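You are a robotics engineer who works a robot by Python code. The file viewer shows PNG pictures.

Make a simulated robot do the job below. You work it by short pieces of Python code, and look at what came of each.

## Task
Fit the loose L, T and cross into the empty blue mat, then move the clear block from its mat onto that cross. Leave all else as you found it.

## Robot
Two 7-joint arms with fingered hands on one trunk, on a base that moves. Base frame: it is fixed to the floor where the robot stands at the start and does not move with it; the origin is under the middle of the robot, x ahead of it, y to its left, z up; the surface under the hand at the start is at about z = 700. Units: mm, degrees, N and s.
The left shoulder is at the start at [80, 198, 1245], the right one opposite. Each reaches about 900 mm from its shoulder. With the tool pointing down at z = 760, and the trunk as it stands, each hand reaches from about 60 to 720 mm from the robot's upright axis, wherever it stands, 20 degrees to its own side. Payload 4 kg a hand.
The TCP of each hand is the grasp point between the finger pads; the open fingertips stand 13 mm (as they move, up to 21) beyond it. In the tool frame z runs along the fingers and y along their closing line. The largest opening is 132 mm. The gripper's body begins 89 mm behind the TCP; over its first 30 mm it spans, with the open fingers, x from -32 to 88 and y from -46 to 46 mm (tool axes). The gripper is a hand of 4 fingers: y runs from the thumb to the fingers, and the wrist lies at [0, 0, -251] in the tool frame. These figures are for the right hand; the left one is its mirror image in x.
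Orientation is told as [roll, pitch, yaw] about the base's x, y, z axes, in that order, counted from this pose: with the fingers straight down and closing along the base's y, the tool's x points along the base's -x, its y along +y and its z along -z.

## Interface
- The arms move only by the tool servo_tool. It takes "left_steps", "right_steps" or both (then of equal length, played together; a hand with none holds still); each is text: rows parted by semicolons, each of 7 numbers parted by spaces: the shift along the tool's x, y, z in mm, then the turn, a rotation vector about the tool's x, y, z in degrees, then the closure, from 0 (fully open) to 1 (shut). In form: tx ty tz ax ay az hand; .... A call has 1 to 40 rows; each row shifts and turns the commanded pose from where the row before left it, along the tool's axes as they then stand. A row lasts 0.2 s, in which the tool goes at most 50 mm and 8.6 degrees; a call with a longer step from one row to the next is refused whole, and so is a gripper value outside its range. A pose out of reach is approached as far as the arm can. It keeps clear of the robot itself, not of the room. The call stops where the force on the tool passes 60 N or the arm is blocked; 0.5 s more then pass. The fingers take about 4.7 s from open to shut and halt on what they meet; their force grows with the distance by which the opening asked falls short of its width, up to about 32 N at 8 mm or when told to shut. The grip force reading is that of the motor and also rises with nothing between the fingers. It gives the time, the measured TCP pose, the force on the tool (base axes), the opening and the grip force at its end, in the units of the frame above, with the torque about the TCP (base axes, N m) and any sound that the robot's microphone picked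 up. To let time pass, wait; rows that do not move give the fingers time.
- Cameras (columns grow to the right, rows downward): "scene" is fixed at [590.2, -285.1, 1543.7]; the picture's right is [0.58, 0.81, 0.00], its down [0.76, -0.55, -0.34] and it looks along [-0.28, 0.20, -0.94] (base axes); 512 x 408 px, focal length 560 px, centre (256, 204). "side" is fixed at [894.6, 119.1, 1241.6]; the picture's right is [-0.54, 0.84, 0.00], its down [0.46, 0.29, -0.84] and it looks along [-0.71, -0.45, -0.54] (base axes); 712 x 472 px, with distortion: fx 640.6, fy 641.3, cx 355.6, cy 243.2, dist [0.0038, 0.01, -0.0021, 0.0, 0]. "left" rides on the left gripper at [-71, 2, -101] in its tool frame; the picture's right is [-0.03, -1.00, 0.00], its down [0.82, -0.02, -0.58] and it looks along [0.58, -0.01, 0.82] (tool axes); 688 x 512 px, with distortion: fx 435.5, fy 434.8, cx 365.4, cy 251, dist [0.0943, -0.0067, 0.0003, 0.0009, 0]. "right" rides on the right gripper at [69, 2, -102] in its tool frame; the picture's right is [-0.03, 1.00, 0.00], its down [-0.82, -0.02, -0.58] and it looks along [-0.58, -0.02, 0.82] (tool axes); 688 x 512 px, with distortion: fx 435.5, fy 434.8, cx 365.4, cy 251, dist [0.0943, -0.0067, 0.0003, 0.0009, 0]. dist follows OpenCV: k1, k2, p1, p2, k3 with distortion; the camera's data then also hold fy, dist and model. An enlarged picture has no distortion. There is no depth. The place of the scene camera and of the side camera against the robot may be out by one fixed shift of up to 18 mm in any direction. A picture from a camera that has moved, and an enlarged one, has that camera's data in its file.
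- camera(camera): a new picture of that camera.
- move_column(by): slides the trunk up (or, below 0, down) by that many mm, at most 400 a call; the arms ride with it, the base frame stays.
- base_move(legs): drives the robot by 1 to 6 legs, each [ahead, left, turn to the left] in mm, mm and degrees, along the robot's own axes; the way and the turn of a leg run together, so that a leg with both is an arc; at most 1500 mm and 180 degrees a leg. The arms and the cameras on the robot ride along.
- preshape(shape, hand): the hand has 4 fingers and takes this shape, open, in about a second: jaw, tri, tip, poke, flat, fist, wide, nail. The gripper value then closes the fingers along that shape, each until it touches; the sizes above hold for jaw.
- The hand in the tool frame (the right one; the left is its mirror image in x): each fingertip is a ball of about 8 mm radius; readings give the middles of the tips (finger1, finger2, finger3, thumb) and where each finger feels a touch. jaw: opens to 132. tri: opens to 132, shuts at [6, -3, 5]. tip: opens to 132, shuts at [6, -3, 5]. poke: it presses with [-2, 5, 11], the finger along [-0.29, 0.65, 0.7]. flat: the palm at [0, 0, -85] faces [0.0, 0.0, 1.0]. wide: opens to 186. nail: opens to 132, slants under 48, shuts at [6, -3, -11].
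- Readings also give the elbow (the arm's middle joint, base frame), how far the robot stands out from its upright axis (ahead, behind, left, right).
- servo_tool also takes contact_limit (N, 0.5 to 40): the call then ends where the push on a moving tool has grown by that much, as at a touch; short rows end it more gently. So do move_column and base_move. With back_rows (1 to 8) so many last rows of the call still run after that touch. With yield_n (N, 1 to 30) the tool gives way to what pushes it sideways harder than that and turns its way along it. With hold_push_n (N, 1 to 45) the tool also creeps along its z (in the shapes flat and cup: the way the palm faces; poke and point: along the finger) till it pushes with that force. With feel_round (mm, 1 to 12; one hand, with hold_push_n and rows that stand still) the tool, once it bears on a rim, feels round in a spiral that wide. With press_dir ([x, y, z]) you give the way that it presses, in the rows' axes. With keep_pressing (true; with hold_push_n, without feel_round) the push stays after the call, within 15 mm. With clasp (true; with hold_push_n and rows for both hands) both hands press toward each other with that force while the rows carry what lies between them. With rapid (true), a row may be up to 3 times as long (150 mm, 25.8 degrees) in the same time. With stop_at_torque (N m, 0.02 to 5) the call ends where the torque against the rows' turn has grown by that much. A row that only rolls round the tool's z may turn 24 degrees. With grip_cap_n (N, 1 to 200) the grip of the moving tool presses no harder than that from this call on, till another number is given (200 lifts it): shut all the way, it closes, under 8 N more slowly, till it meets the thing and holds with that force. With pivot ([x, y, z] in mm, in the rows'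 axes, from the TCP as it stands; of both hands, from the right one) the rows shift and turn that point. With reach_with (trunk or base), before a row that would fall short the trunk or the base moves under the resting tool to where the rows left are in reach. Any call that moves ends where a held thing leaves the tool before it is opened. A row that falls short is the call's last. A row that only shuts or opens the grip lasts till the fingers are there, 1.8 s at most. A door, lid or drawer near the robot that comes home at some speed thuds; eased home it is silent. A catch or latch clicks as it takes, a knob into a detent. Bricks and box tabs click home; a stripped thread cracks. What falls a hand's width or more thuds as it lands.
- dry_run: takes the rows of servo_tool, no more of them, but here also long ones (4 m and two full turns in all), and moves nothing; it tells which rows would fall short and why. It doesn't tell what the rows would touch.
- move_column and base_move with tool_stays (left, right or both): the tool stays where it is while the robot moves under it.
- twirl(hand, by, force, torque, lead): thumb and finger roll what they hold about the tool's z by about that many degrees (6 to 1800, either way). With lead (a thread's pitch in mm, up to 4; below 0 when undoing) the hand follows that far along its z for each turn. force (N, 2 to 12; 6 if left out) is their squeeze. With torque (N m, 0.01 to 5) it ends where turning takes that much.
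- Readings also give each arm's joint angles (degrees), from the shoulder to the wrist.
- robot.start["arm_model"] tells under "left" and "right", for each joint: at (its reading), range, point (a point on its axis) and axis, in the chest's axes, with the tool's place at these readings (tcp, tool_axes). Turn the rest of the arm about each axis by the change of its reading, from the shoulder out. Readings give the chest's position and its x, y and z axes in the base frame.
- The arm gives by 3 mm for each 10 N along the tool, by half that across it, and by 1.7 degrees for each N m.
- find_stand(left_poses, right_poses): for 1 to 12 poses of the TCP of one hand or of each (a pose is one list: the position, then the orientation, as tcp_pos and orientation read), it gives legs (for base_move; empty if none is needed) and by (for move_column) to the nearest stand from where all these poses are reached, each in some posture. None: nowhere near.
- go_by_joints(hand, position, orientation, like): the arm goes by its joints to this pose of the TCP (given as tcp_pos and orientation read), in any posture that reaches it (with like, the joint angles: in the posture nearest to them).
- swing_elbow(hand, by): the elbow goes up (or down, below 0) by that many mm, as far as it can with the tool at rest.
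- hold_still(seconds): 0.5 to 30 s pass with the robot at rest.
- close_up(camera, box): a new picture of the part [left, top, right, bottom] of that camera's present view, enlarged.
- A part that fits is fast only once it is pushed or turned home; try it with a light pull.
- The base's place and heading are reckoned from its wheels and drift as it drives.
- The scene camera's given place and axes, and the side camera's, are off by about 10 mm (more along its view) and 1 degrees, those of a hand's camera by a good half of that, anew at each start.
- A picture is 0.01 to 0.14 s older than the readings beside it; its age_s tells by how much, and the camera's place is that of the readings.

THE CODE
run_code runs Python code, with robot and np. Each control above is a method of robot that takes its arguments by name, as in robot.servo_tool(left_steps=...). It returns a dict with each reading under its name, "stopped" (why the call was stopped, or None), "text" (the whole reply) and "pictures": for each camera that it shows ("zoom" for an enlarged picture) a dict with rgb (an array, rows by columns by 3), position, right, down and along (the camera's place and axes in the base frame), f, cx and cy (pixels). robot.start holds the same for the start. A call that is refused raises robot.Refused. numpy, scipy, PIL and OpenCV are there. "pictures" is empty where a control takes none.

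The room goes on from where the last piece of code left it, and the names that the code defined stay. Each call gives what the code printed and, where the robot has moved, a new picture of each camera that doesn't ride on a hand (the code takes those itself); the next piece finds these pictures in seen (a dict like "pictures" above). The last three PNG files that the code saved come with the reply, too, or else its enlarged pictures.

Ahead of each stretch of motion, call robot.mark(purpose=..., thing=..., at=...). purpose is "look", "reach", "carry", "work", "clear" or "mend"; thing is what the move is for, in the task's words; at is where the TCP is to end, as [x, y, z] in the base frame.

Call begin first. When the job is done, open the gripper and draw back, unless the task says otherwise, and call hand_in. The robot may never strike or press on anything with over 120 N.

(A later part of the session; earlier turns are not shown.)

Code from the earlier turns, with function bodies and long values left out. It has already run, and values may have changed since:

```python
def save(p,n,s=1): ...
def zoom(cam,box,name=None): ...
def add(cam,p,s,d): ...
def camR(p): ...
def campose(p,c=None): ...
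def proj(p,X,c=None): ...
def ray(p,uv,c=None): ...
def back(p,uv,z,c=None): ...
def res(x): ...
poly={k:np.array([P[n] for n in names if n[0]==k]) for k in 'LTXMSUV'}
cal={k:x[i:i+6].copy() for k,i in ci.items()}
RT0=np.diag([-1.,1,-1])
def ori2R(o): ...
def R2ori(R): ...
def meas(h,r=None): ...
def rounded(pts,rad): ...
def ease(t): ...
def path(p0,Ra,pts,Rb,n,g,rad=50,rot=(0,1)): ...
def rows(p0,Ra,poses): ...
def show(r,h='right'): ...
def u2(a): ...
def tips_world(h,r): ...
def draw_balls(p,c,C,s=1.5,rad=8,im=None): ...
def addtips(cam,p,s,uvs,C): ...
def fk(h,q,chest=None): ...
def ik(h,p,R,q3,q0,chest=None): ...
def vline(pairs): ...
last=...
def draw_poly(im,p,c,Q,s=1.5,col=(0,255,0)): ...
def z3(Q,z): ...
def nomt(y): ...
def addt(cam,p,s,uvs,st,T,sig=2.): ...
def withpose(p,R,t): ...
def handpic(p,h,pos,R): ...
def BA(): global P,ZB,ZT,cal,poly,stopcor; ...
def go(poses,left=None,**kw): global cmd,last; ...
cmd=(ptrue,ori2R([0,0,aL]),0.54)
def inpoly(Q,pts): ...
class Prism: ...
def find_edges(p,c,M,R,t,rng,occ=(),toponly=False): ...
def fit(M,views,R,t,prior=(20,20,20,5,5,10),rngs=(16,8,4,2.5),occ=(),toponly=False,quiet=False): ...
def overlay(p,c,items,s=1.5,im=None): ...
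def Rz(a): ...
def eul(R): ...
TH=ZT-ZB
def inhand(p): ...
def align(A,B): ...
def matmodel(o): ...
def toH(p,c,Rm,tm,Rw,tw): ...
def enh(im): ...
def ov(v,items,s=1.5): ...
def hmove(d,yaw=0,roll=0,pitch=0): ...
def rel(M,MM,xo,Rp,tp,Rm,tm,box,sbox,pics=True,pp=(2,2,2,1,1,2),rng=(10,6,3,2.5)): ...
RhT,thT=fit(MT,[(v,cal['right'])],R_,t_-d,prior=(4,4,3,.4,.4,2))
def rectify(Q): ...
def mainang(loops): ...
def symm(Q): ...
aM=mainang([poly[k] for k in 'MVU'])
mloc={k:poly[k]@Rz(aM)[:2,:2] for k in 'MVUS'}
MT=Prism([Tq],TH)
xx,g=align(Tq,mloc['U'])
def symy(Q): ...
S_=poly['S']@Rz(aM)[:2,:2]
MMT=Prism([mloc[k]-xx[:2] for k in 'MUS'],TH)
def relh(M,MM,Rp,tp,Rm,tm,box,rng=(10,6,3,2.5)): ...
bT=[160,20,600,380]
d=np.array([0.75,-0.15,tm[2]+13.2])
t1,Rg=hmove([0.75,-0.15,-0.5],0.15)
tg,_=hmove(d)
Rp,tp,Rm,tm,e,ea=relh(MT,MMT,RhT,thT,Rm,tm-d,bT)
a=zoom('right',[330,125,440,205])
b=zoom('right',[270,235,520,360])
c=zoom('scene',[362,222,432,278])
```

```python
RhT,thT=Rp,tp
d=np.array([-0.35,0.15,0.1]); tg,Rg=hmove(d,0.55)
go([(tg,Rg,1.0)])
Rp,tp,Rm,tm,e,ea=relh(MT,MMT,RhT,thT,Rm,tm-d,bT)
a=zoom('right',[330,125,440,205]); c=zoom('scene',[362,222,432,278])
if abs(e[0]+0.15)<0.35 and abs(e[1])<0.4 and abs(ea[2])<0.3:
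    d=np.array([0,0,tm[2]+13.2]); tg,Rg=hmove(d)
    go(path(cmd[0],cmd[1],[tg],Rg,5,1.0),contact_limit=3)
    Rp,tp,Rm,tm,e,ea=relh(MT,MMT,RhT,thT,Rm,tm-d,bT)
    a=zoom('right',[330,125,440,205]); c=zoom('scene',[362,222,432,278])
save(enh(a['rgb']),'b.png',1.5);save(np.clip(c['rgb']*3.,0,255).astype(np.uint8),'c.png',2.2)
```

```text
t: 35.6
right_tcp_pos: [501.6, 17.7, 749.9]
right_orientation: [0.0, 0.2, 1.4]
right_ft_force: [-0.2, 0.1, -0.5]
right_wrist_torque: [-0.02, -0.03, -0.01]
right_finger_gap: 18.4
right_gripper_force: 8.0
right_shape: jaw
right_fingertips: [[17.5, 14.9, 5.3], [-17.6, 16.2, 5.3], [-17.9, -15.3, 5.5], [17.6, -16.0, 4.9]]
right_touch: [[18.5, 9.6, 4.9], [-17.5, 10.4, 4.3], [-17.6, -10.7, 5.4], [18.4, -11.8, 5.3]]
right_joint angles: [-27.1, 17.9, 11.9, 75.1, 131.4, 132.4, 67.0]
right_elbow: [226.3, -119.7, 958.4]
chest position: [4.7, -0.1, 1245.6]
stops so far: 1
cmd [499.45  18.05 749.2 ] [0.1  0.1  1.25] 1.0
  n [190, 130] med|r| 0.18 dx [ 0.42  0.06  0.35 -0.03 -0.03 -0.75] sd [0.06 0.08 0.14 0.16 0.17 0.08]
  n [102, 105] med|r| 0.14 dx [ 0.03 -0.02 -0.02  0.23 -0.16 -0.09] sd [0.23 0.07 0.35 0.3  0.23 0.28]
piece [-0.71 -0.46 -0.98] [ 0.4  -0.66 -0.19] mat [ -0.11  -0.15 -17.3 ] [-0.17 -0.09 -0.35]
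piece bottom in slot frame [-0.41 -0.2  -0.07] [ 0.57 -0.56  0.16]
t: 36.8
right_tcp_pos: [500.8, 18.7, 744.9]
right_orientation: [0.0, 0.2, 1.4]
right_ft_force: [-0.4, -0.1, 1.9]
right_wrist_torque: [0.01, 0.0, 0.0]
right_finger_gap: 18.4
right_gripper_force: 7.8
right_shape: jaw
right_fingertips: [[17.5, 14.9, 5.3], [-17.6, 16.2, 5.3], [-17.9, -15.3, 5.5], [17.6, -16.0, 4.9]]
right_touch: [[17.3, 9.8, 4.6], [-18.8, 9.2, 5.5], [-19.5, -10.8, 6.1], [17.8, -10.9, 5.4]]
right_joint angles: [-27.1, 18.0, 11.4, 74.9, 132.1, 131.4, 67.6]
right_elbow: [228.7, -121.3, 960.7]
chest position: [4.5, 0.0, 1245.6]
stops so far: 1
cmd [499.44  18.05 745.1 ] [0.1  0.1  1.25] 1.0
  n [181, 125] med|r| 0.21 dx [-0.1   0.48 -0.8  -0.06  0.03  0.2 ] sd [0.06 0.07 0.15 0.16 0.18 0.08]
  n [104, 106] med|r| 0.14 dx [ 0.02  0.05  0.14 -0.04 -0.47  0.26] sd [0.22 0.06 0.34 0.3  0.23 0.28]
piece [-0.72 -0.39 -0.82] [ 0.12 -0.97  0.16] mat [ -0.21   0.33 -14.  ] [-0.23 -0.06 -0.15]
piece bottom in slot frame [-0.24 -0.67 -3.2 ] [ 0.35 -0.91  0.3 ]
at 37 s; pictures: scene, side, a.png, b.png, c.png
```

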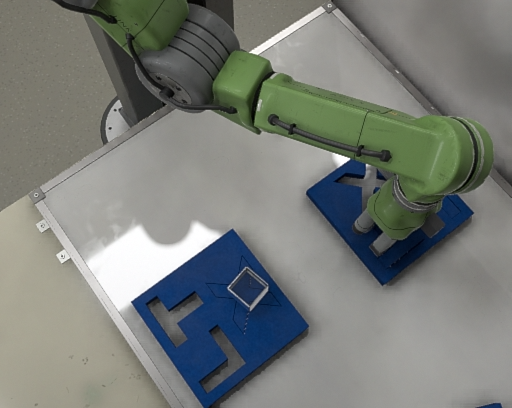

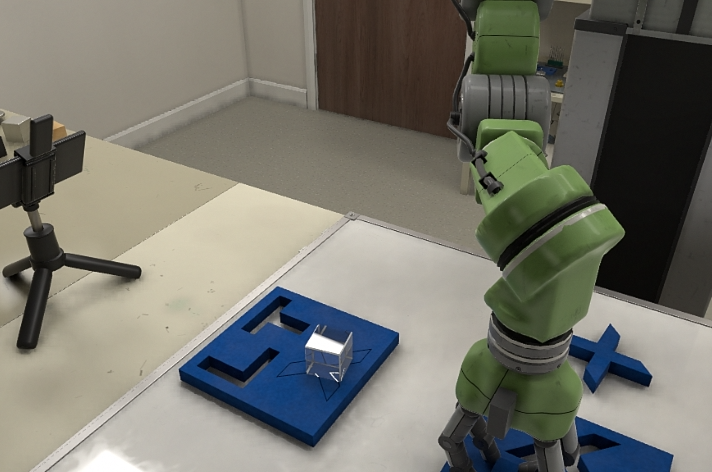

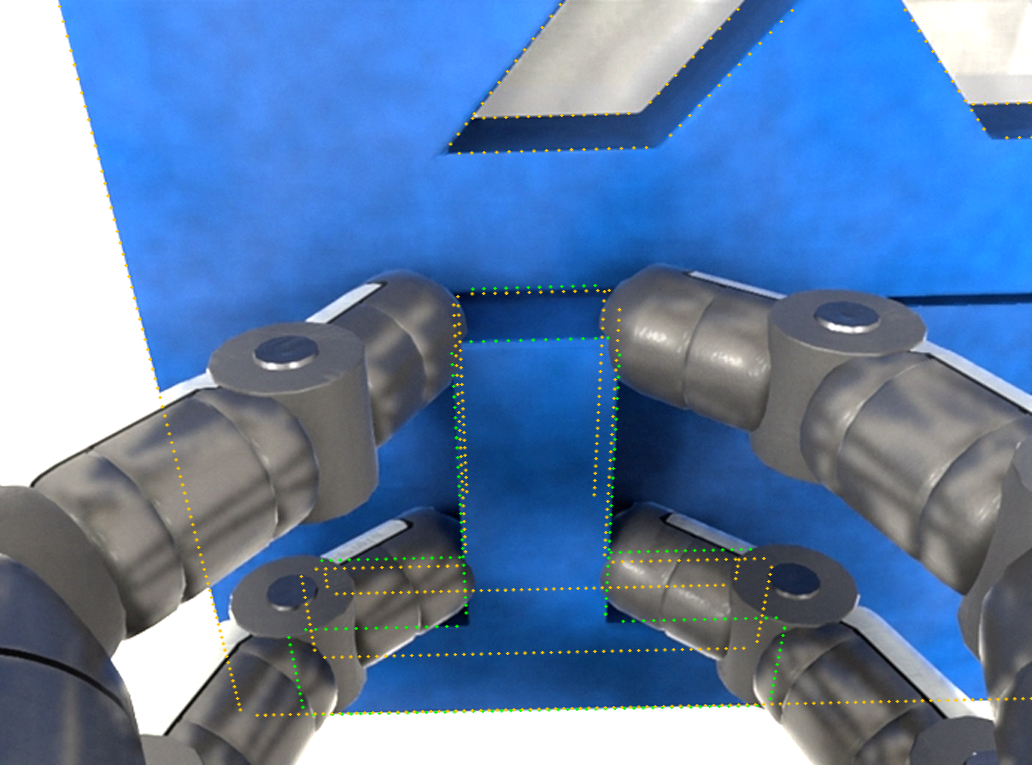

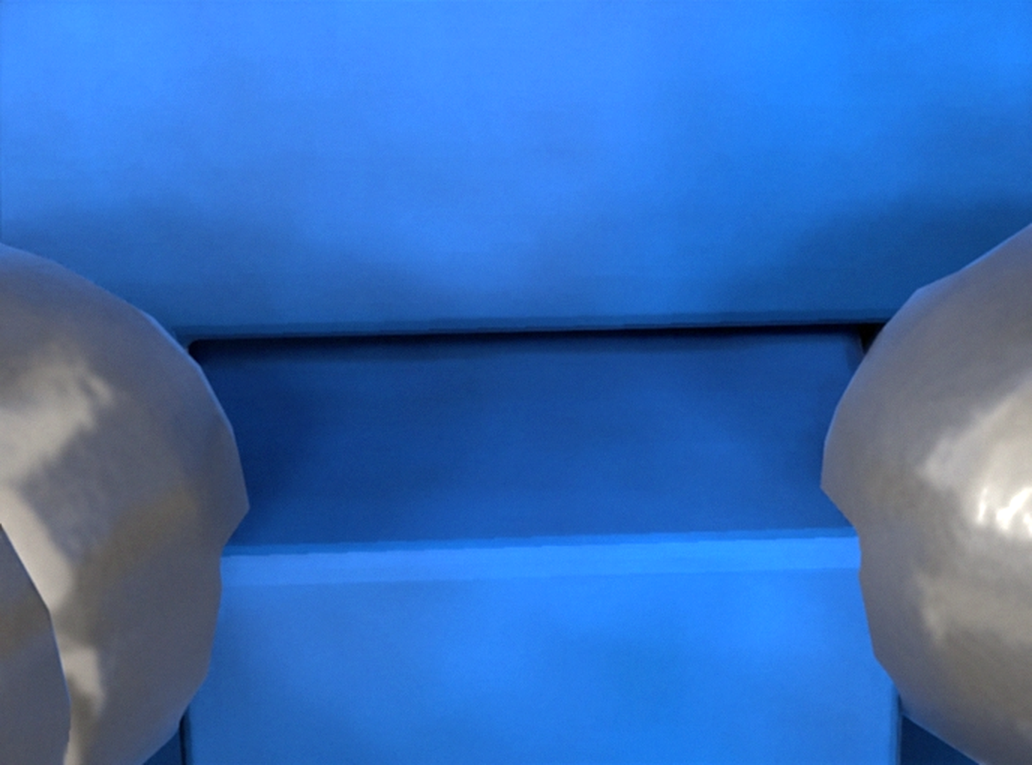

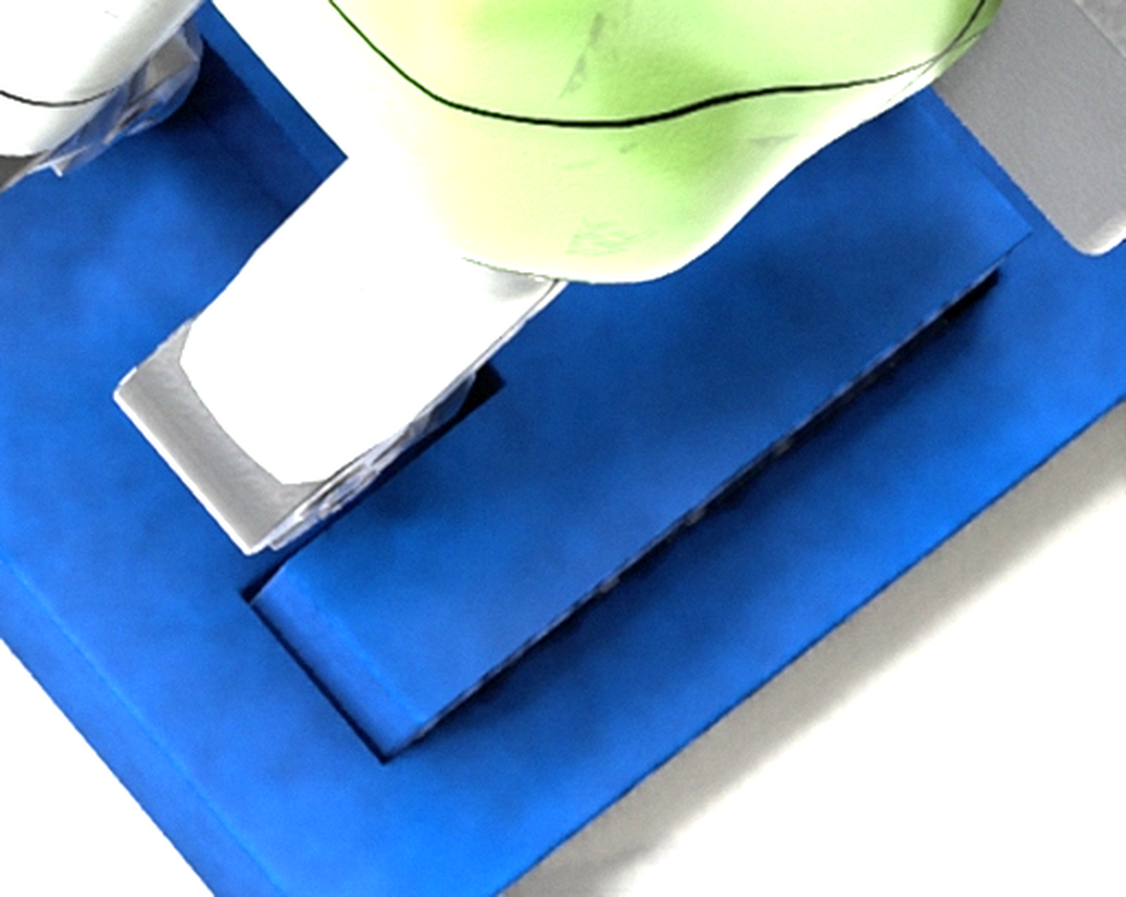

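```python
tg,Rg=hmove([0,0.2,0.4])
robot.mark(purpose='clear',thing='loose T',at=[float(v) for v in tg])
go([(tg,Rg,0.78)])
a=zoom('right',[160,20,600,380]);b=zoom('scene',[340,180,460,290]);save(enh(a['rgb']),'a.png',1.5);save(enh(b['rgb']),'b.png',2)
```

```text
t: 38.3
right_tcp_pos: [501.0, 18.5, 744.8]
right_orientation: [-0.1, 0.2, 1.4]
right_ft_force: [0.1, 0.4, 1.6]
right_wrist_torque: [0.01, -0.02, -0.02]
right_finger_gap: 30.3
right_gripper_force: 0.0
right_shape: jaw
right_fingertips: [[18.0, 21.3, 4.7], [-18.5, 21.5, 5.0], [-18.4, -22.1, 5.0], [17.9, -21.7, 4.9]]
right_touch: [-, [-20.1, 21.4, 13.4], [-20.0, -20.8, 13.8], [17.2, -23.5, 14.8]]
right_joint angles: [-27.1, 18.1, 11.4, 74.8, 132.1, 131.4, 67.7]
right_elbow: [228.7, -121.3, 960.7]
chest position: [4.4, 0.0, 1245.6]
stops so far: 1
cmd [499.44  18.25 745.5 ] [0.1  0.1  1.25] 0.78
at 38 s; pictures: scene, side, a.png, b.png
```

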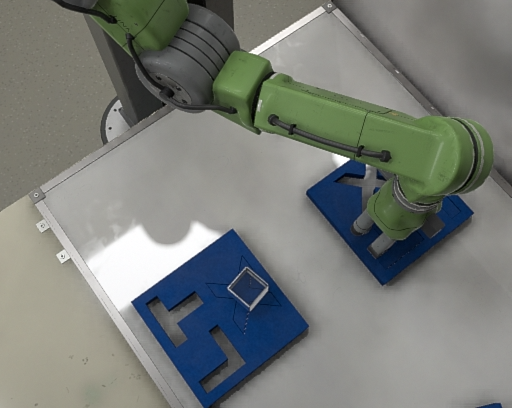

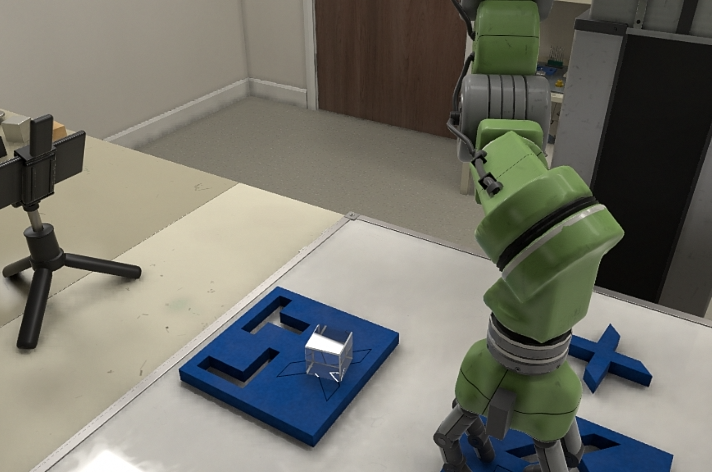

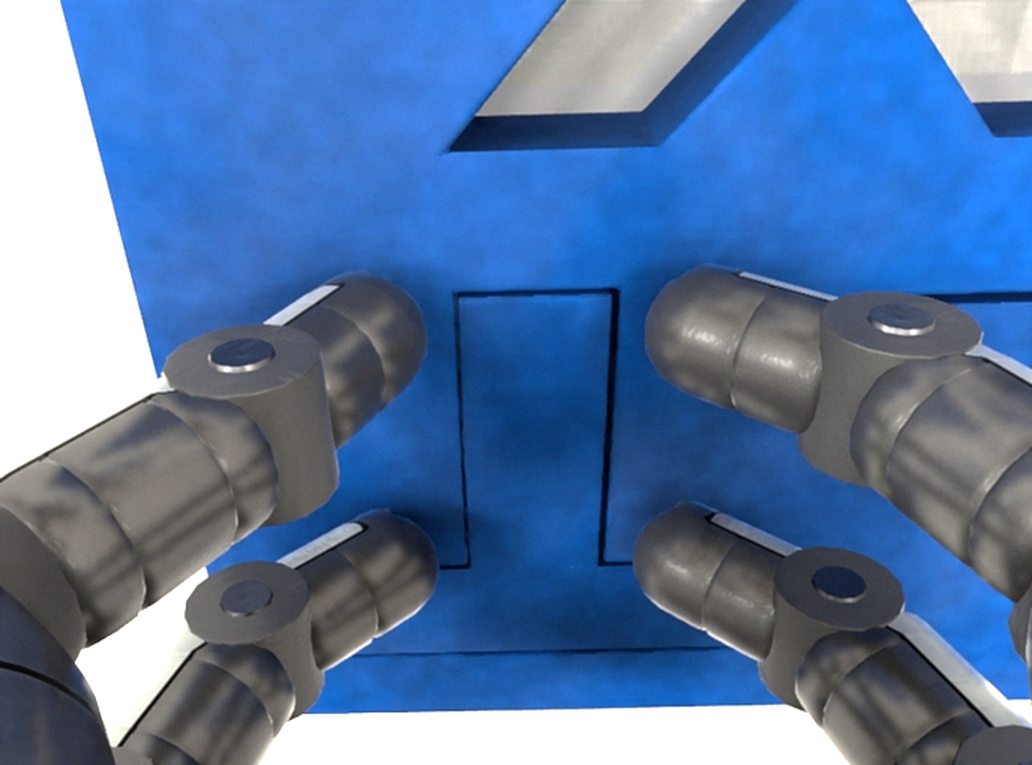

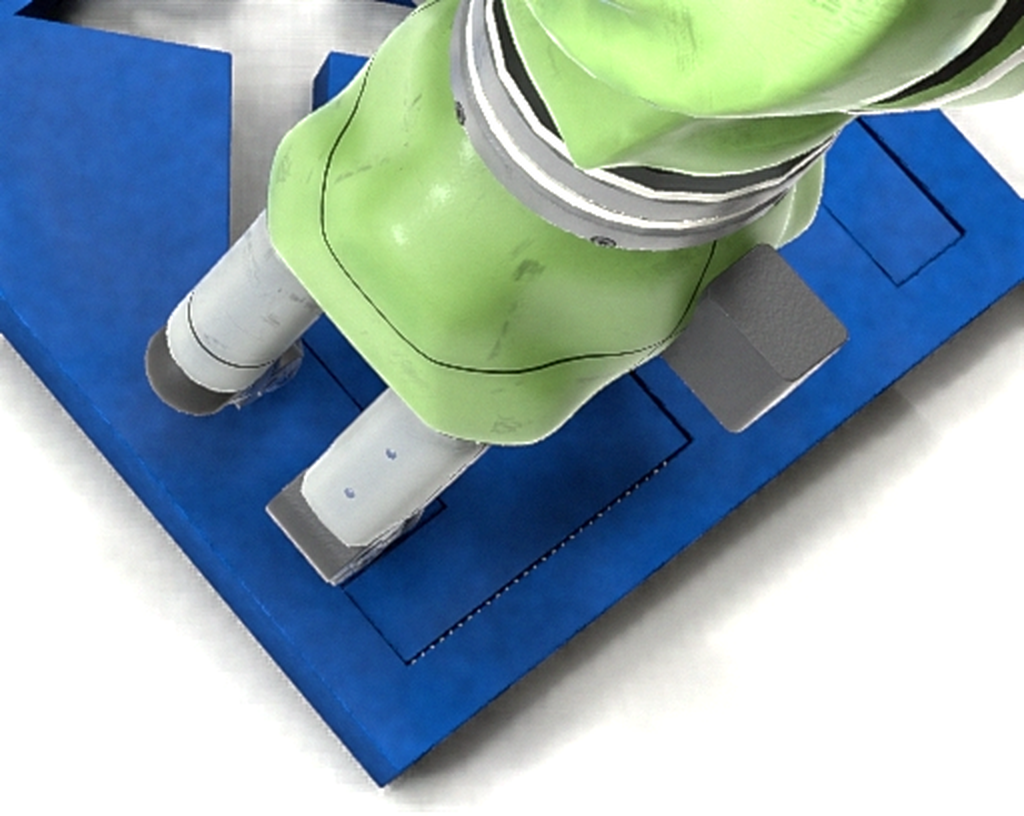

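```python
Xp=poly['X']; d=(Xp[4]-Xp[0])+(Xp[6]-Xp[10]); aX=np.degrees(np.arctan2(d[1],d[0]))-90
gX=(Xp[5]+Xp[11])/2; Xq=(Xp-gX)@Rz(aX)[:2,:2]; print('dev',abs(symy(Xq)-Xq).max()); Xq=symy(Xq); print(gX,aX,Xq)
MX=Prism([Xq],TH)
xs,g=align(Xq,mloc['S']); print(xs,g)
print('other way round',align(np.roll(Xq,6,0),mloc['S']))
MMX=Prism([mloc[k]-xs[:2] for k in 'MS'],TH)
tg=np.r_[gX,752.]
rposes=path(cmd[0],cmd[1],[cmd[0]+[0,0,38],[*(gX+[20,-3]),780],tg],ori2R([0,0,aX]),17,lambda t:0.78-0.42*np.clip((t-.17)/.68,0,1),rad=70,rot=(0.14,0.97))
dr=robot.dry_run(right_steps=rows(cmd[0],cmd[1],rposes))['text']; print(dr)
if dr.startswith('every row'):
    robot.mark(purpose='reach',thing='loose cross',at=[*map(float,gX),733.5])
    go(rposes)
    a=zoom('right',[110,0,650,400]); v=inhand(a)
    R_,t_=fit(MX,[(v,cal['right'])],np.eye(3),np.array([0,0,-19.5]),prior=(4,4,3,.4,.4,2)); print(t_,eul(R_))
    save(overlay(v,cal['right'],[(MX,R_,t_)],im=draw_balls(v,cal['right'],np.array(last['right_fingertips'])@RT0)),'a.png')
    zM3=zoom('scene',[295,120,485,292]); save(enh(zM3['rgb']),'b.png',2)
```

```text
dev 0.25340634535395135
[271.41  46.29] -46.82663503346208 [[-32.25 -45.02]
 [-32.19 -21.55]
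 [-10.5    0.03]
 [-32.19  21.6 ]
 [-32.25  45.08]
 [ -0.    15.6 ]
 [ 32.31  43.95]
 [ 32.25  20.43]
 [ 10.31   0.03]
 [ 32.25 -20.38]
 [ 32.31 -43.89]
 [ -0.   -15.55]]
[429.1   43.73   0.     0.85] [0.84 0.84 0.98 0.55 0.55 0.98 0.84 0.84 0.69 0.76 0.94 0.9  0.78 0.76 0.95 1.16 1.16 0.95 0.76 0.78 0.9  0.94 0.76 0.69]
other way round (array([429.42,  43.79, 180.  ,   0.85]), array([1.1 , 1.1 , 0.32, 0.91, 0.91, 0.32, 1.1 , 1.1 , 1.35, 0.55, 1.16, 0.22, 0.53, 0.5 , 1.62, 0.81, 0.81, 1.62, 0.5 , 0.53, 0.22, 1.16, 0.55, 1.35]))
every row is in reach
right fingertips at the last pose, as now bent (base frame): [[275.0, 72.0, 748.0], [300.0, 46.0, 747.0], [268.0, 16.0, 747.0], [244.0, 42.0, 747.0]]
t: 42.2
right_tcp_pos: [271.4, 45.1, 752.3]
right_orientation: [-0.1, -0.2, -46.5]
right_ft_force: [-0.4, -1.0, 0.5]
right_wrist_torque: [0.02, 0.03, 0.03]
right_finger_gap: 83.4
right_gripper_force: 0.1
right_shape: jaw
right_fingertips: [[17.9, 51.0, 5.4], [-17.2, 49.9, 4.6], [-18.3, -49.6, 5.2], [18.8, -49.5, 5.1]]
right_joint angles: [-51.9, -9.0, 10.5, 111.9, 118.3, 149.7, 126.9]
right_elbow: [89.9, -188.4, 913.2]
chest position: [2.6, -0.4, 1249.2]
stops so far: 1
cmd [271.41  46.29 752.  ] [  0.     0.   -46.83] 0.36000000000000004
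  n [333] med|r| 0.3 dx [-1.86  1.27 -0.82  0.03 -0.18 -0.24] sd [0.12 0.06 0.23 0.24 0.17 0.09]
[ -1.86   1.27 -20.32] [ 0.03 -0.18 -0.24]
at 42 s; pictures: scene, side, a.png, b.png
```

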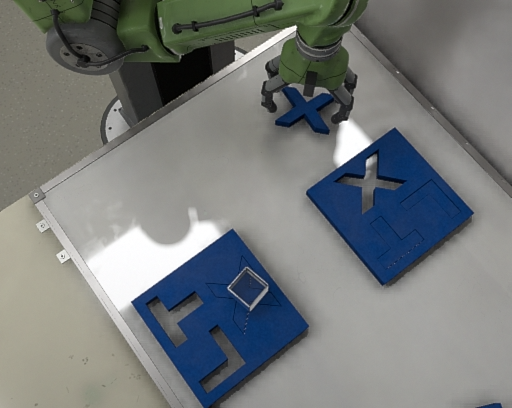

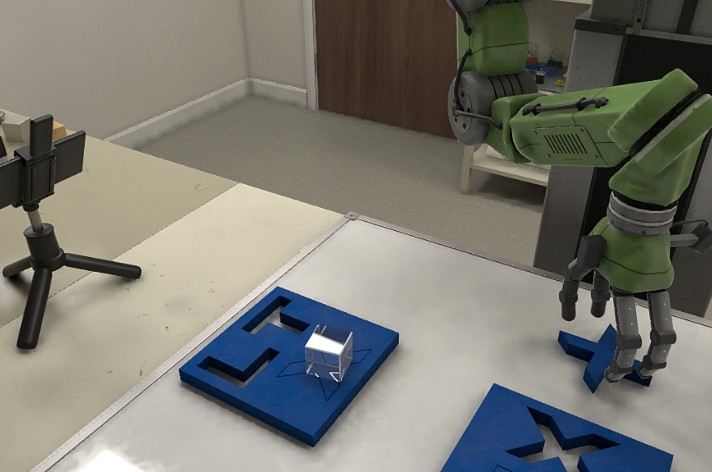

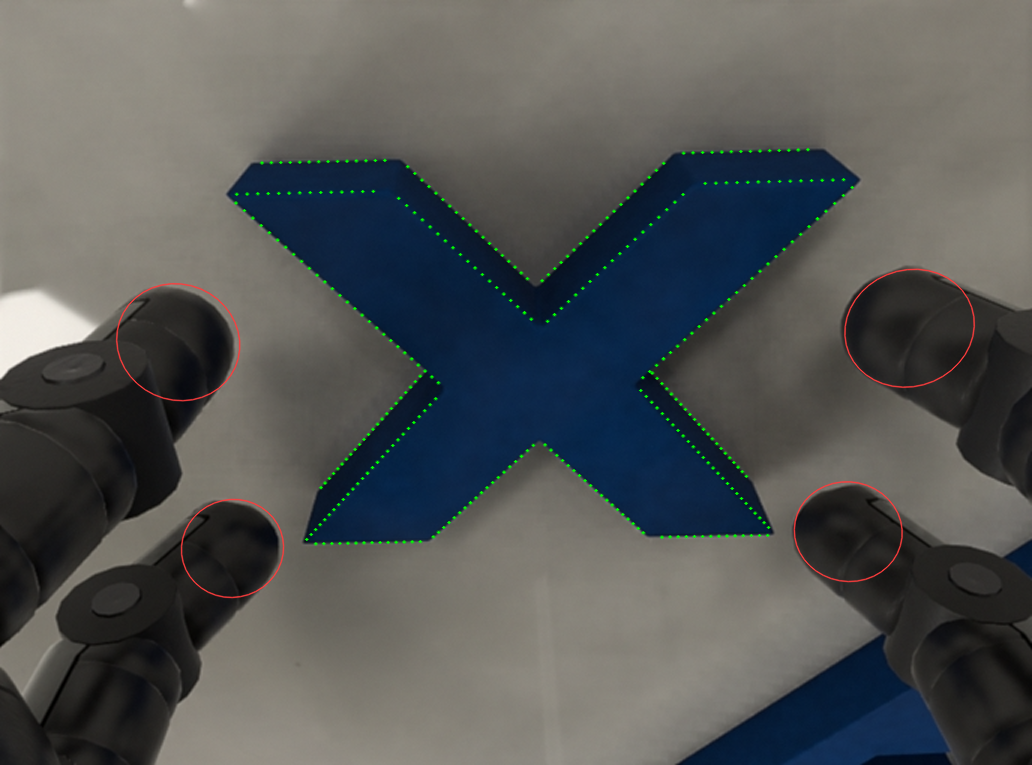

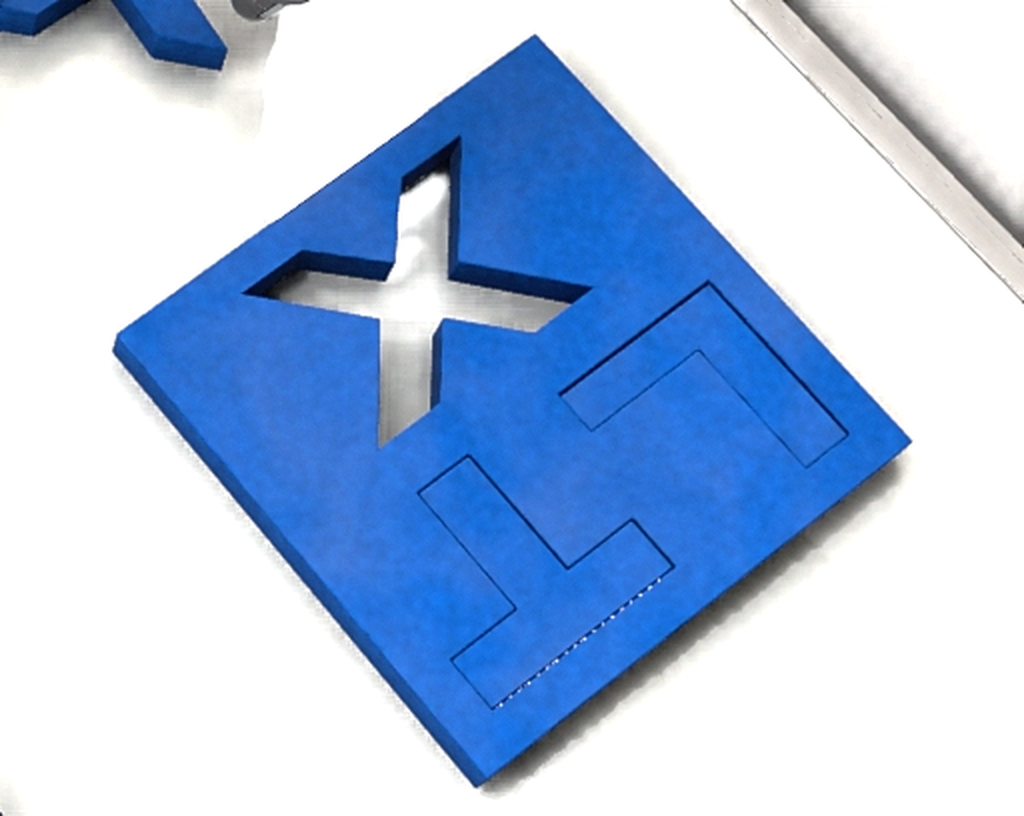

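```python
sM3=zoom('side',[430,370,690,472])
Rmat,tmat=fit(MMX,[(zM3,cal['scene']),(sM3,cal['side'])],Rz(aM),np.r_[Rz(aM)[:2,:2]@xs[:2],ZT],prior=(3,3,.01,.01,.01,1),rngs=(6,4,2.5)); print(tmat,eul(Rmat))
d=np.array([-1.3,1.1,-18.9]); tg,Rg=hmove(d,-0.2)
go(path(cmd[0],cmd[1],[tg],Rg,6,0.36),contact_limit=5)
a=zoom('right',[110,0,650,400]); v=inhand(a)
R_,t_=fit(MX,[(v,cal['right'])],np.eye(3),t_-d,prior=(4,4,3,.4,.4,2)); print(t_,eul(R_))
save(overlay(v,cal['right'],[(MX,R_,t_)],im=draw_balls(v,cal['right'],np.array(last['right_fingertips'])@RT0)),'a.png')
```

```text
n [810, 542] med|r| 0.24 dx [ 0.05  0.4  -0.   -0.    0.    0.62] sd [0.05 0.04 0.01 0.01 0.01 0.04]
[428.52  49.96 732.4 ] [-0.   0.   1.4]
t: 43.8
right_tcp_pos: [271.3, 46.3, 732.4]
right_orientation: [-0.1, -0.2, -46.5]
right_ft_force: [0.3, 0.4, 0.1]
right_wrist_torque: [0.0, 0.01, -0.03]
right_finger_gap: 83.4
right_gripper_force: 0.0
right_shape: jaw
right_fingertips: [[17.9, 51.0, 5.4], [-17.2, 49.9, 4.6], [-18.3, -49.6, 5.2], [18.8, -49.5, 5.1]]
right_joint angles: [-52.0, -7.8, 6.8, 111.0, 124.3, 142.1, 132.9]
right_elbow: [87.3, -190.9, 913.0]
chest position: [2.6, -0.4, 1249.2]
stops so far: 1
cmd [271.32  47.99 733.1 ] [  0.     0.   -47.03] 0.36
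  n [332] med|r| 0.31 dx [-0.52  0.37  0.86  0.06 -0.12 -0.27] sd [0.12 0.05 0.19 0.22 0.15 0.09]
[-1.09  0.54 -0.56] [ 0.06 -0.12 -0.27]
at 44 s; pictures: scene, side, a.png
```

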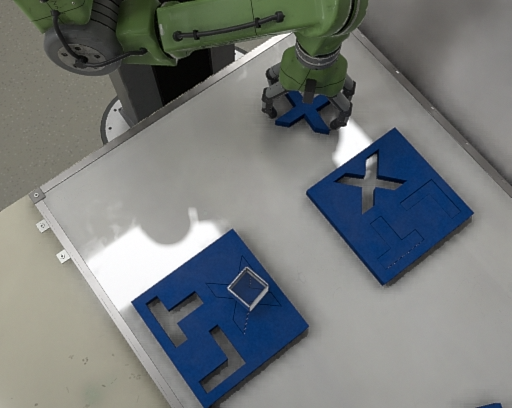

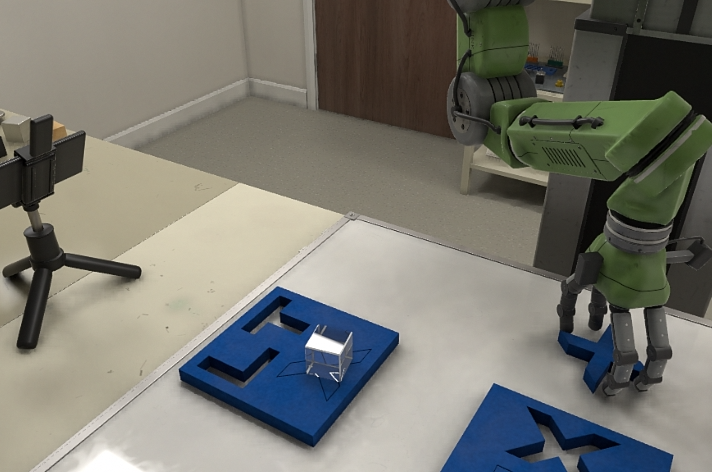

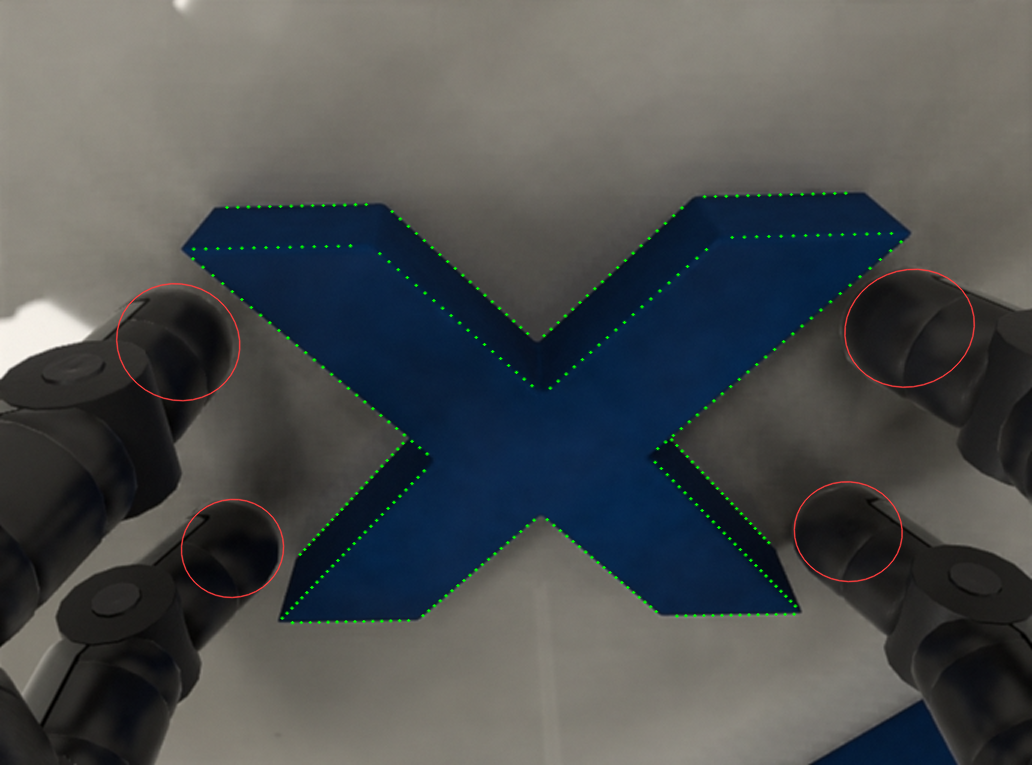

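```python
d=np.array([-0.5,0.4,0.4]); tg,Rg=hmove(d)
go([(tg,Rg,0.40),(tg,Rg,0.44),(tg,Rg,1.0)],grip_cap_n=8)
a=zoom('right',[110,0,650,400]); v=inhand(a)
RhX,thX=fit(MX,[(v,cal['right'])],np.eye(3),t_-d,prior=(4,4,3,1,1,2)); print(thX,eul(RhX))
save(overlay(v,cal['right'],[(MX,RhX,thX)]),'a.png')
```

```text
t: 45.4
right_tcp_pos: [272.7, 46.0, 733.7]
right_orientation: [-0.1, -0.2, -46.5]
right_ft_force: [0.0, -0.1, 0.2]
right_mean force: [-0.1, 0.08, 0.15]
right_wrist_torque: [0.0, 0.0, 0.0]
right_finger_gap: 64.6
right_gripper_force: 7.6
right_shape: jaw
right_fingertips: [[17.4, 38.4, 4.7], [-17.7, 39.2, 5.0], [-18.4, -40.0, 5.1], [18.1, -42.0, 5.0]]
right_touch: [[22.2, 33.8, 5.2], [-22.1, 35.6, 4.8], [-22.2, -34.8, 5.3], [21.2, -38.3, 4.8]]
right_joint angles: [-52.1, -7.8, 6.8, 111.0, 124.2, 142.3, 132.9]
right_elbow: [86.5, -191.5, 915.2]
chest position: [2.6, -0.4, 1249.2]
stops so far: 1
cmd [271.27  48.63 733.5 ] [  0.     0.   -47.03] 1.0
  n [297] med|r| 0.35 dx [ 0.7  -1.08 -0.06  0.1  -0.25  0.85] sd [0.13 0.06 0.21 0.29 0.18 0.13]
[ 0.11 -0.94 -1.02] [ 0.09 -0.25  0.85]
at 45 s; pictures: scene, side, a.png
```

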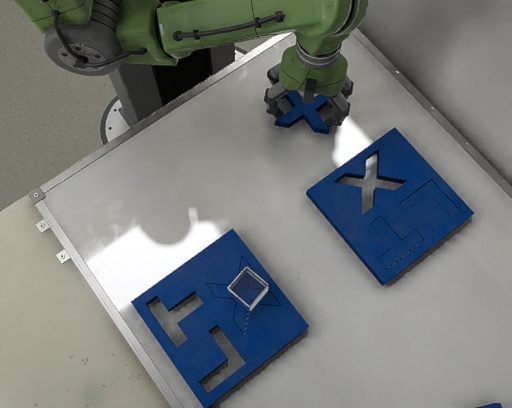

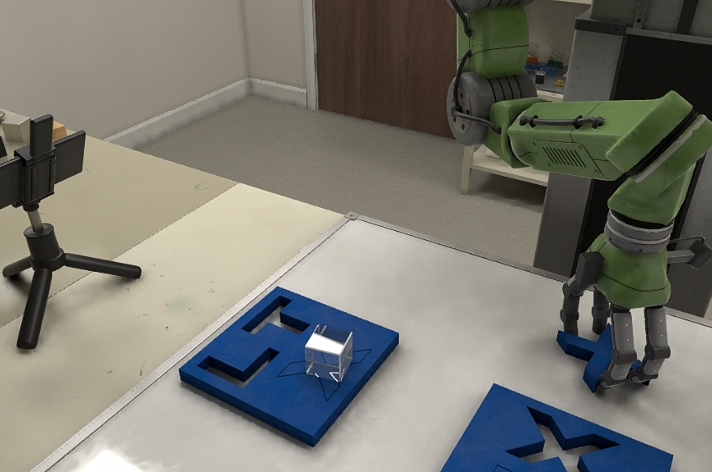

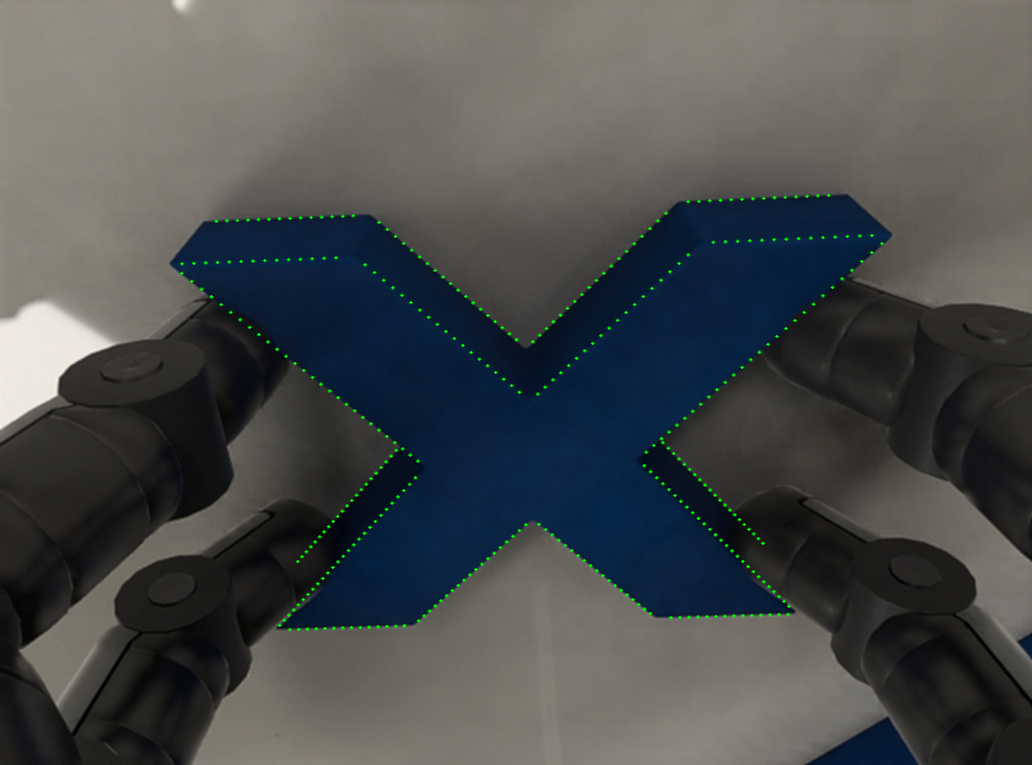

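```python
tg=np.array([tmat[0]-0.1,tmat[1]+0.9,753.])
rposes=path(cmd[0],cmd[1],[cmd[0]+[3,0,48],[tg[0]-18,tg[1],782],tg],ori2R([0,0,0.6]),16,1.0,rad=60,rot=(0.12,0.92))
dr=robot.dry_run(right_steps=rows(cmd[0],cmd[1],rposes))['text']; print(dr)
bX=[130,20,620,385]
if dr.startswith('every row'):
    robot.mark(purpose='carry',thing='loose cross',at=[float(tg[0]),float(tg[1]),746.])
    go(rposes)
    Rp,tp,Rm,tm,e,ea=relh(MX,MMX,RhX,thX,Rz(0.8),np.array([0,-.9,-21]),bX,rng=(12,8,4,2.5))
    save(enh(zoom('scene',[320,135,430,225])['rgb']),'b.png',2); save(enh(zoom('side',[470,370,660,472])['rgb']),'c.png',1.5)
```

```text
every row is in reach
right fingertips at the last pose, as now bent (base frame): [[411.0, 88.0, 748.0], [447.0, 89.0, 748.0], [448.0, 10.0, 748.0], [412.0, 7.0, 748.0]]
t: 49.3
right_tcp_pos: [428.8, 49.7, 753.8]
right_orientation: [0.0, -0.2, 0.7]
right_ft_force: [-0.2, 0.0, 0.3]
right_wrist_torque: [-0.01, -0.02, 0.01]
right_finger_gap: 64.6
right_gripper_force: 8.1
right_shape: jaw
right_fingertips: [[17.4, 38.4, 4.7], [-17.7, 39.2, 5.0], [-18.4, -40.0, 5.1], [18.1, -42.0, 5.0]]
right_touch: [[21.1, 33.6, 5.1], [-22.4, 35.5, 4.9], [-22.3, -33.9, 4.9], [21.4, -38.3, 5.3]]
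right_joint angles: [-35.5, 7.5, 17.0, 83.5, 127.4, 137.9, 72.3]
right_elbow: [181.1, -123.9, 944.2]
chest position: [2.8, 1.8, 1248.7]
stops so far: 1
cmd [428.42  50.86 753.  ] [0.  0.  0.6] 1.0
  n [506, 272] med|r| 0.18 dx [-1.45  1.49  0.36 -0.08  0.11 -0.15] sd [0.03 0.09 0.12 0.09 0.06 0.03]
  n [306, 319] med|r| 0.29 dx [-0.25 -0.05  0.38  0.42 -0.26  0.07] sd [0.08 0.04 0.14 0.22 0.13 0.09]
piece [-0.14 -0.98 -0.64] [ 0.51 -0.51  0.92] mat [ -1.45   0.59 -20.64] [-0.07  0.11  0.65]
piece bottom in slot frame [ 1.44 -1.45  3.61] [ 0.59 -0.62  0.27]
at 49 s; pictures: scene, side, a.png, b.png, c.png
```

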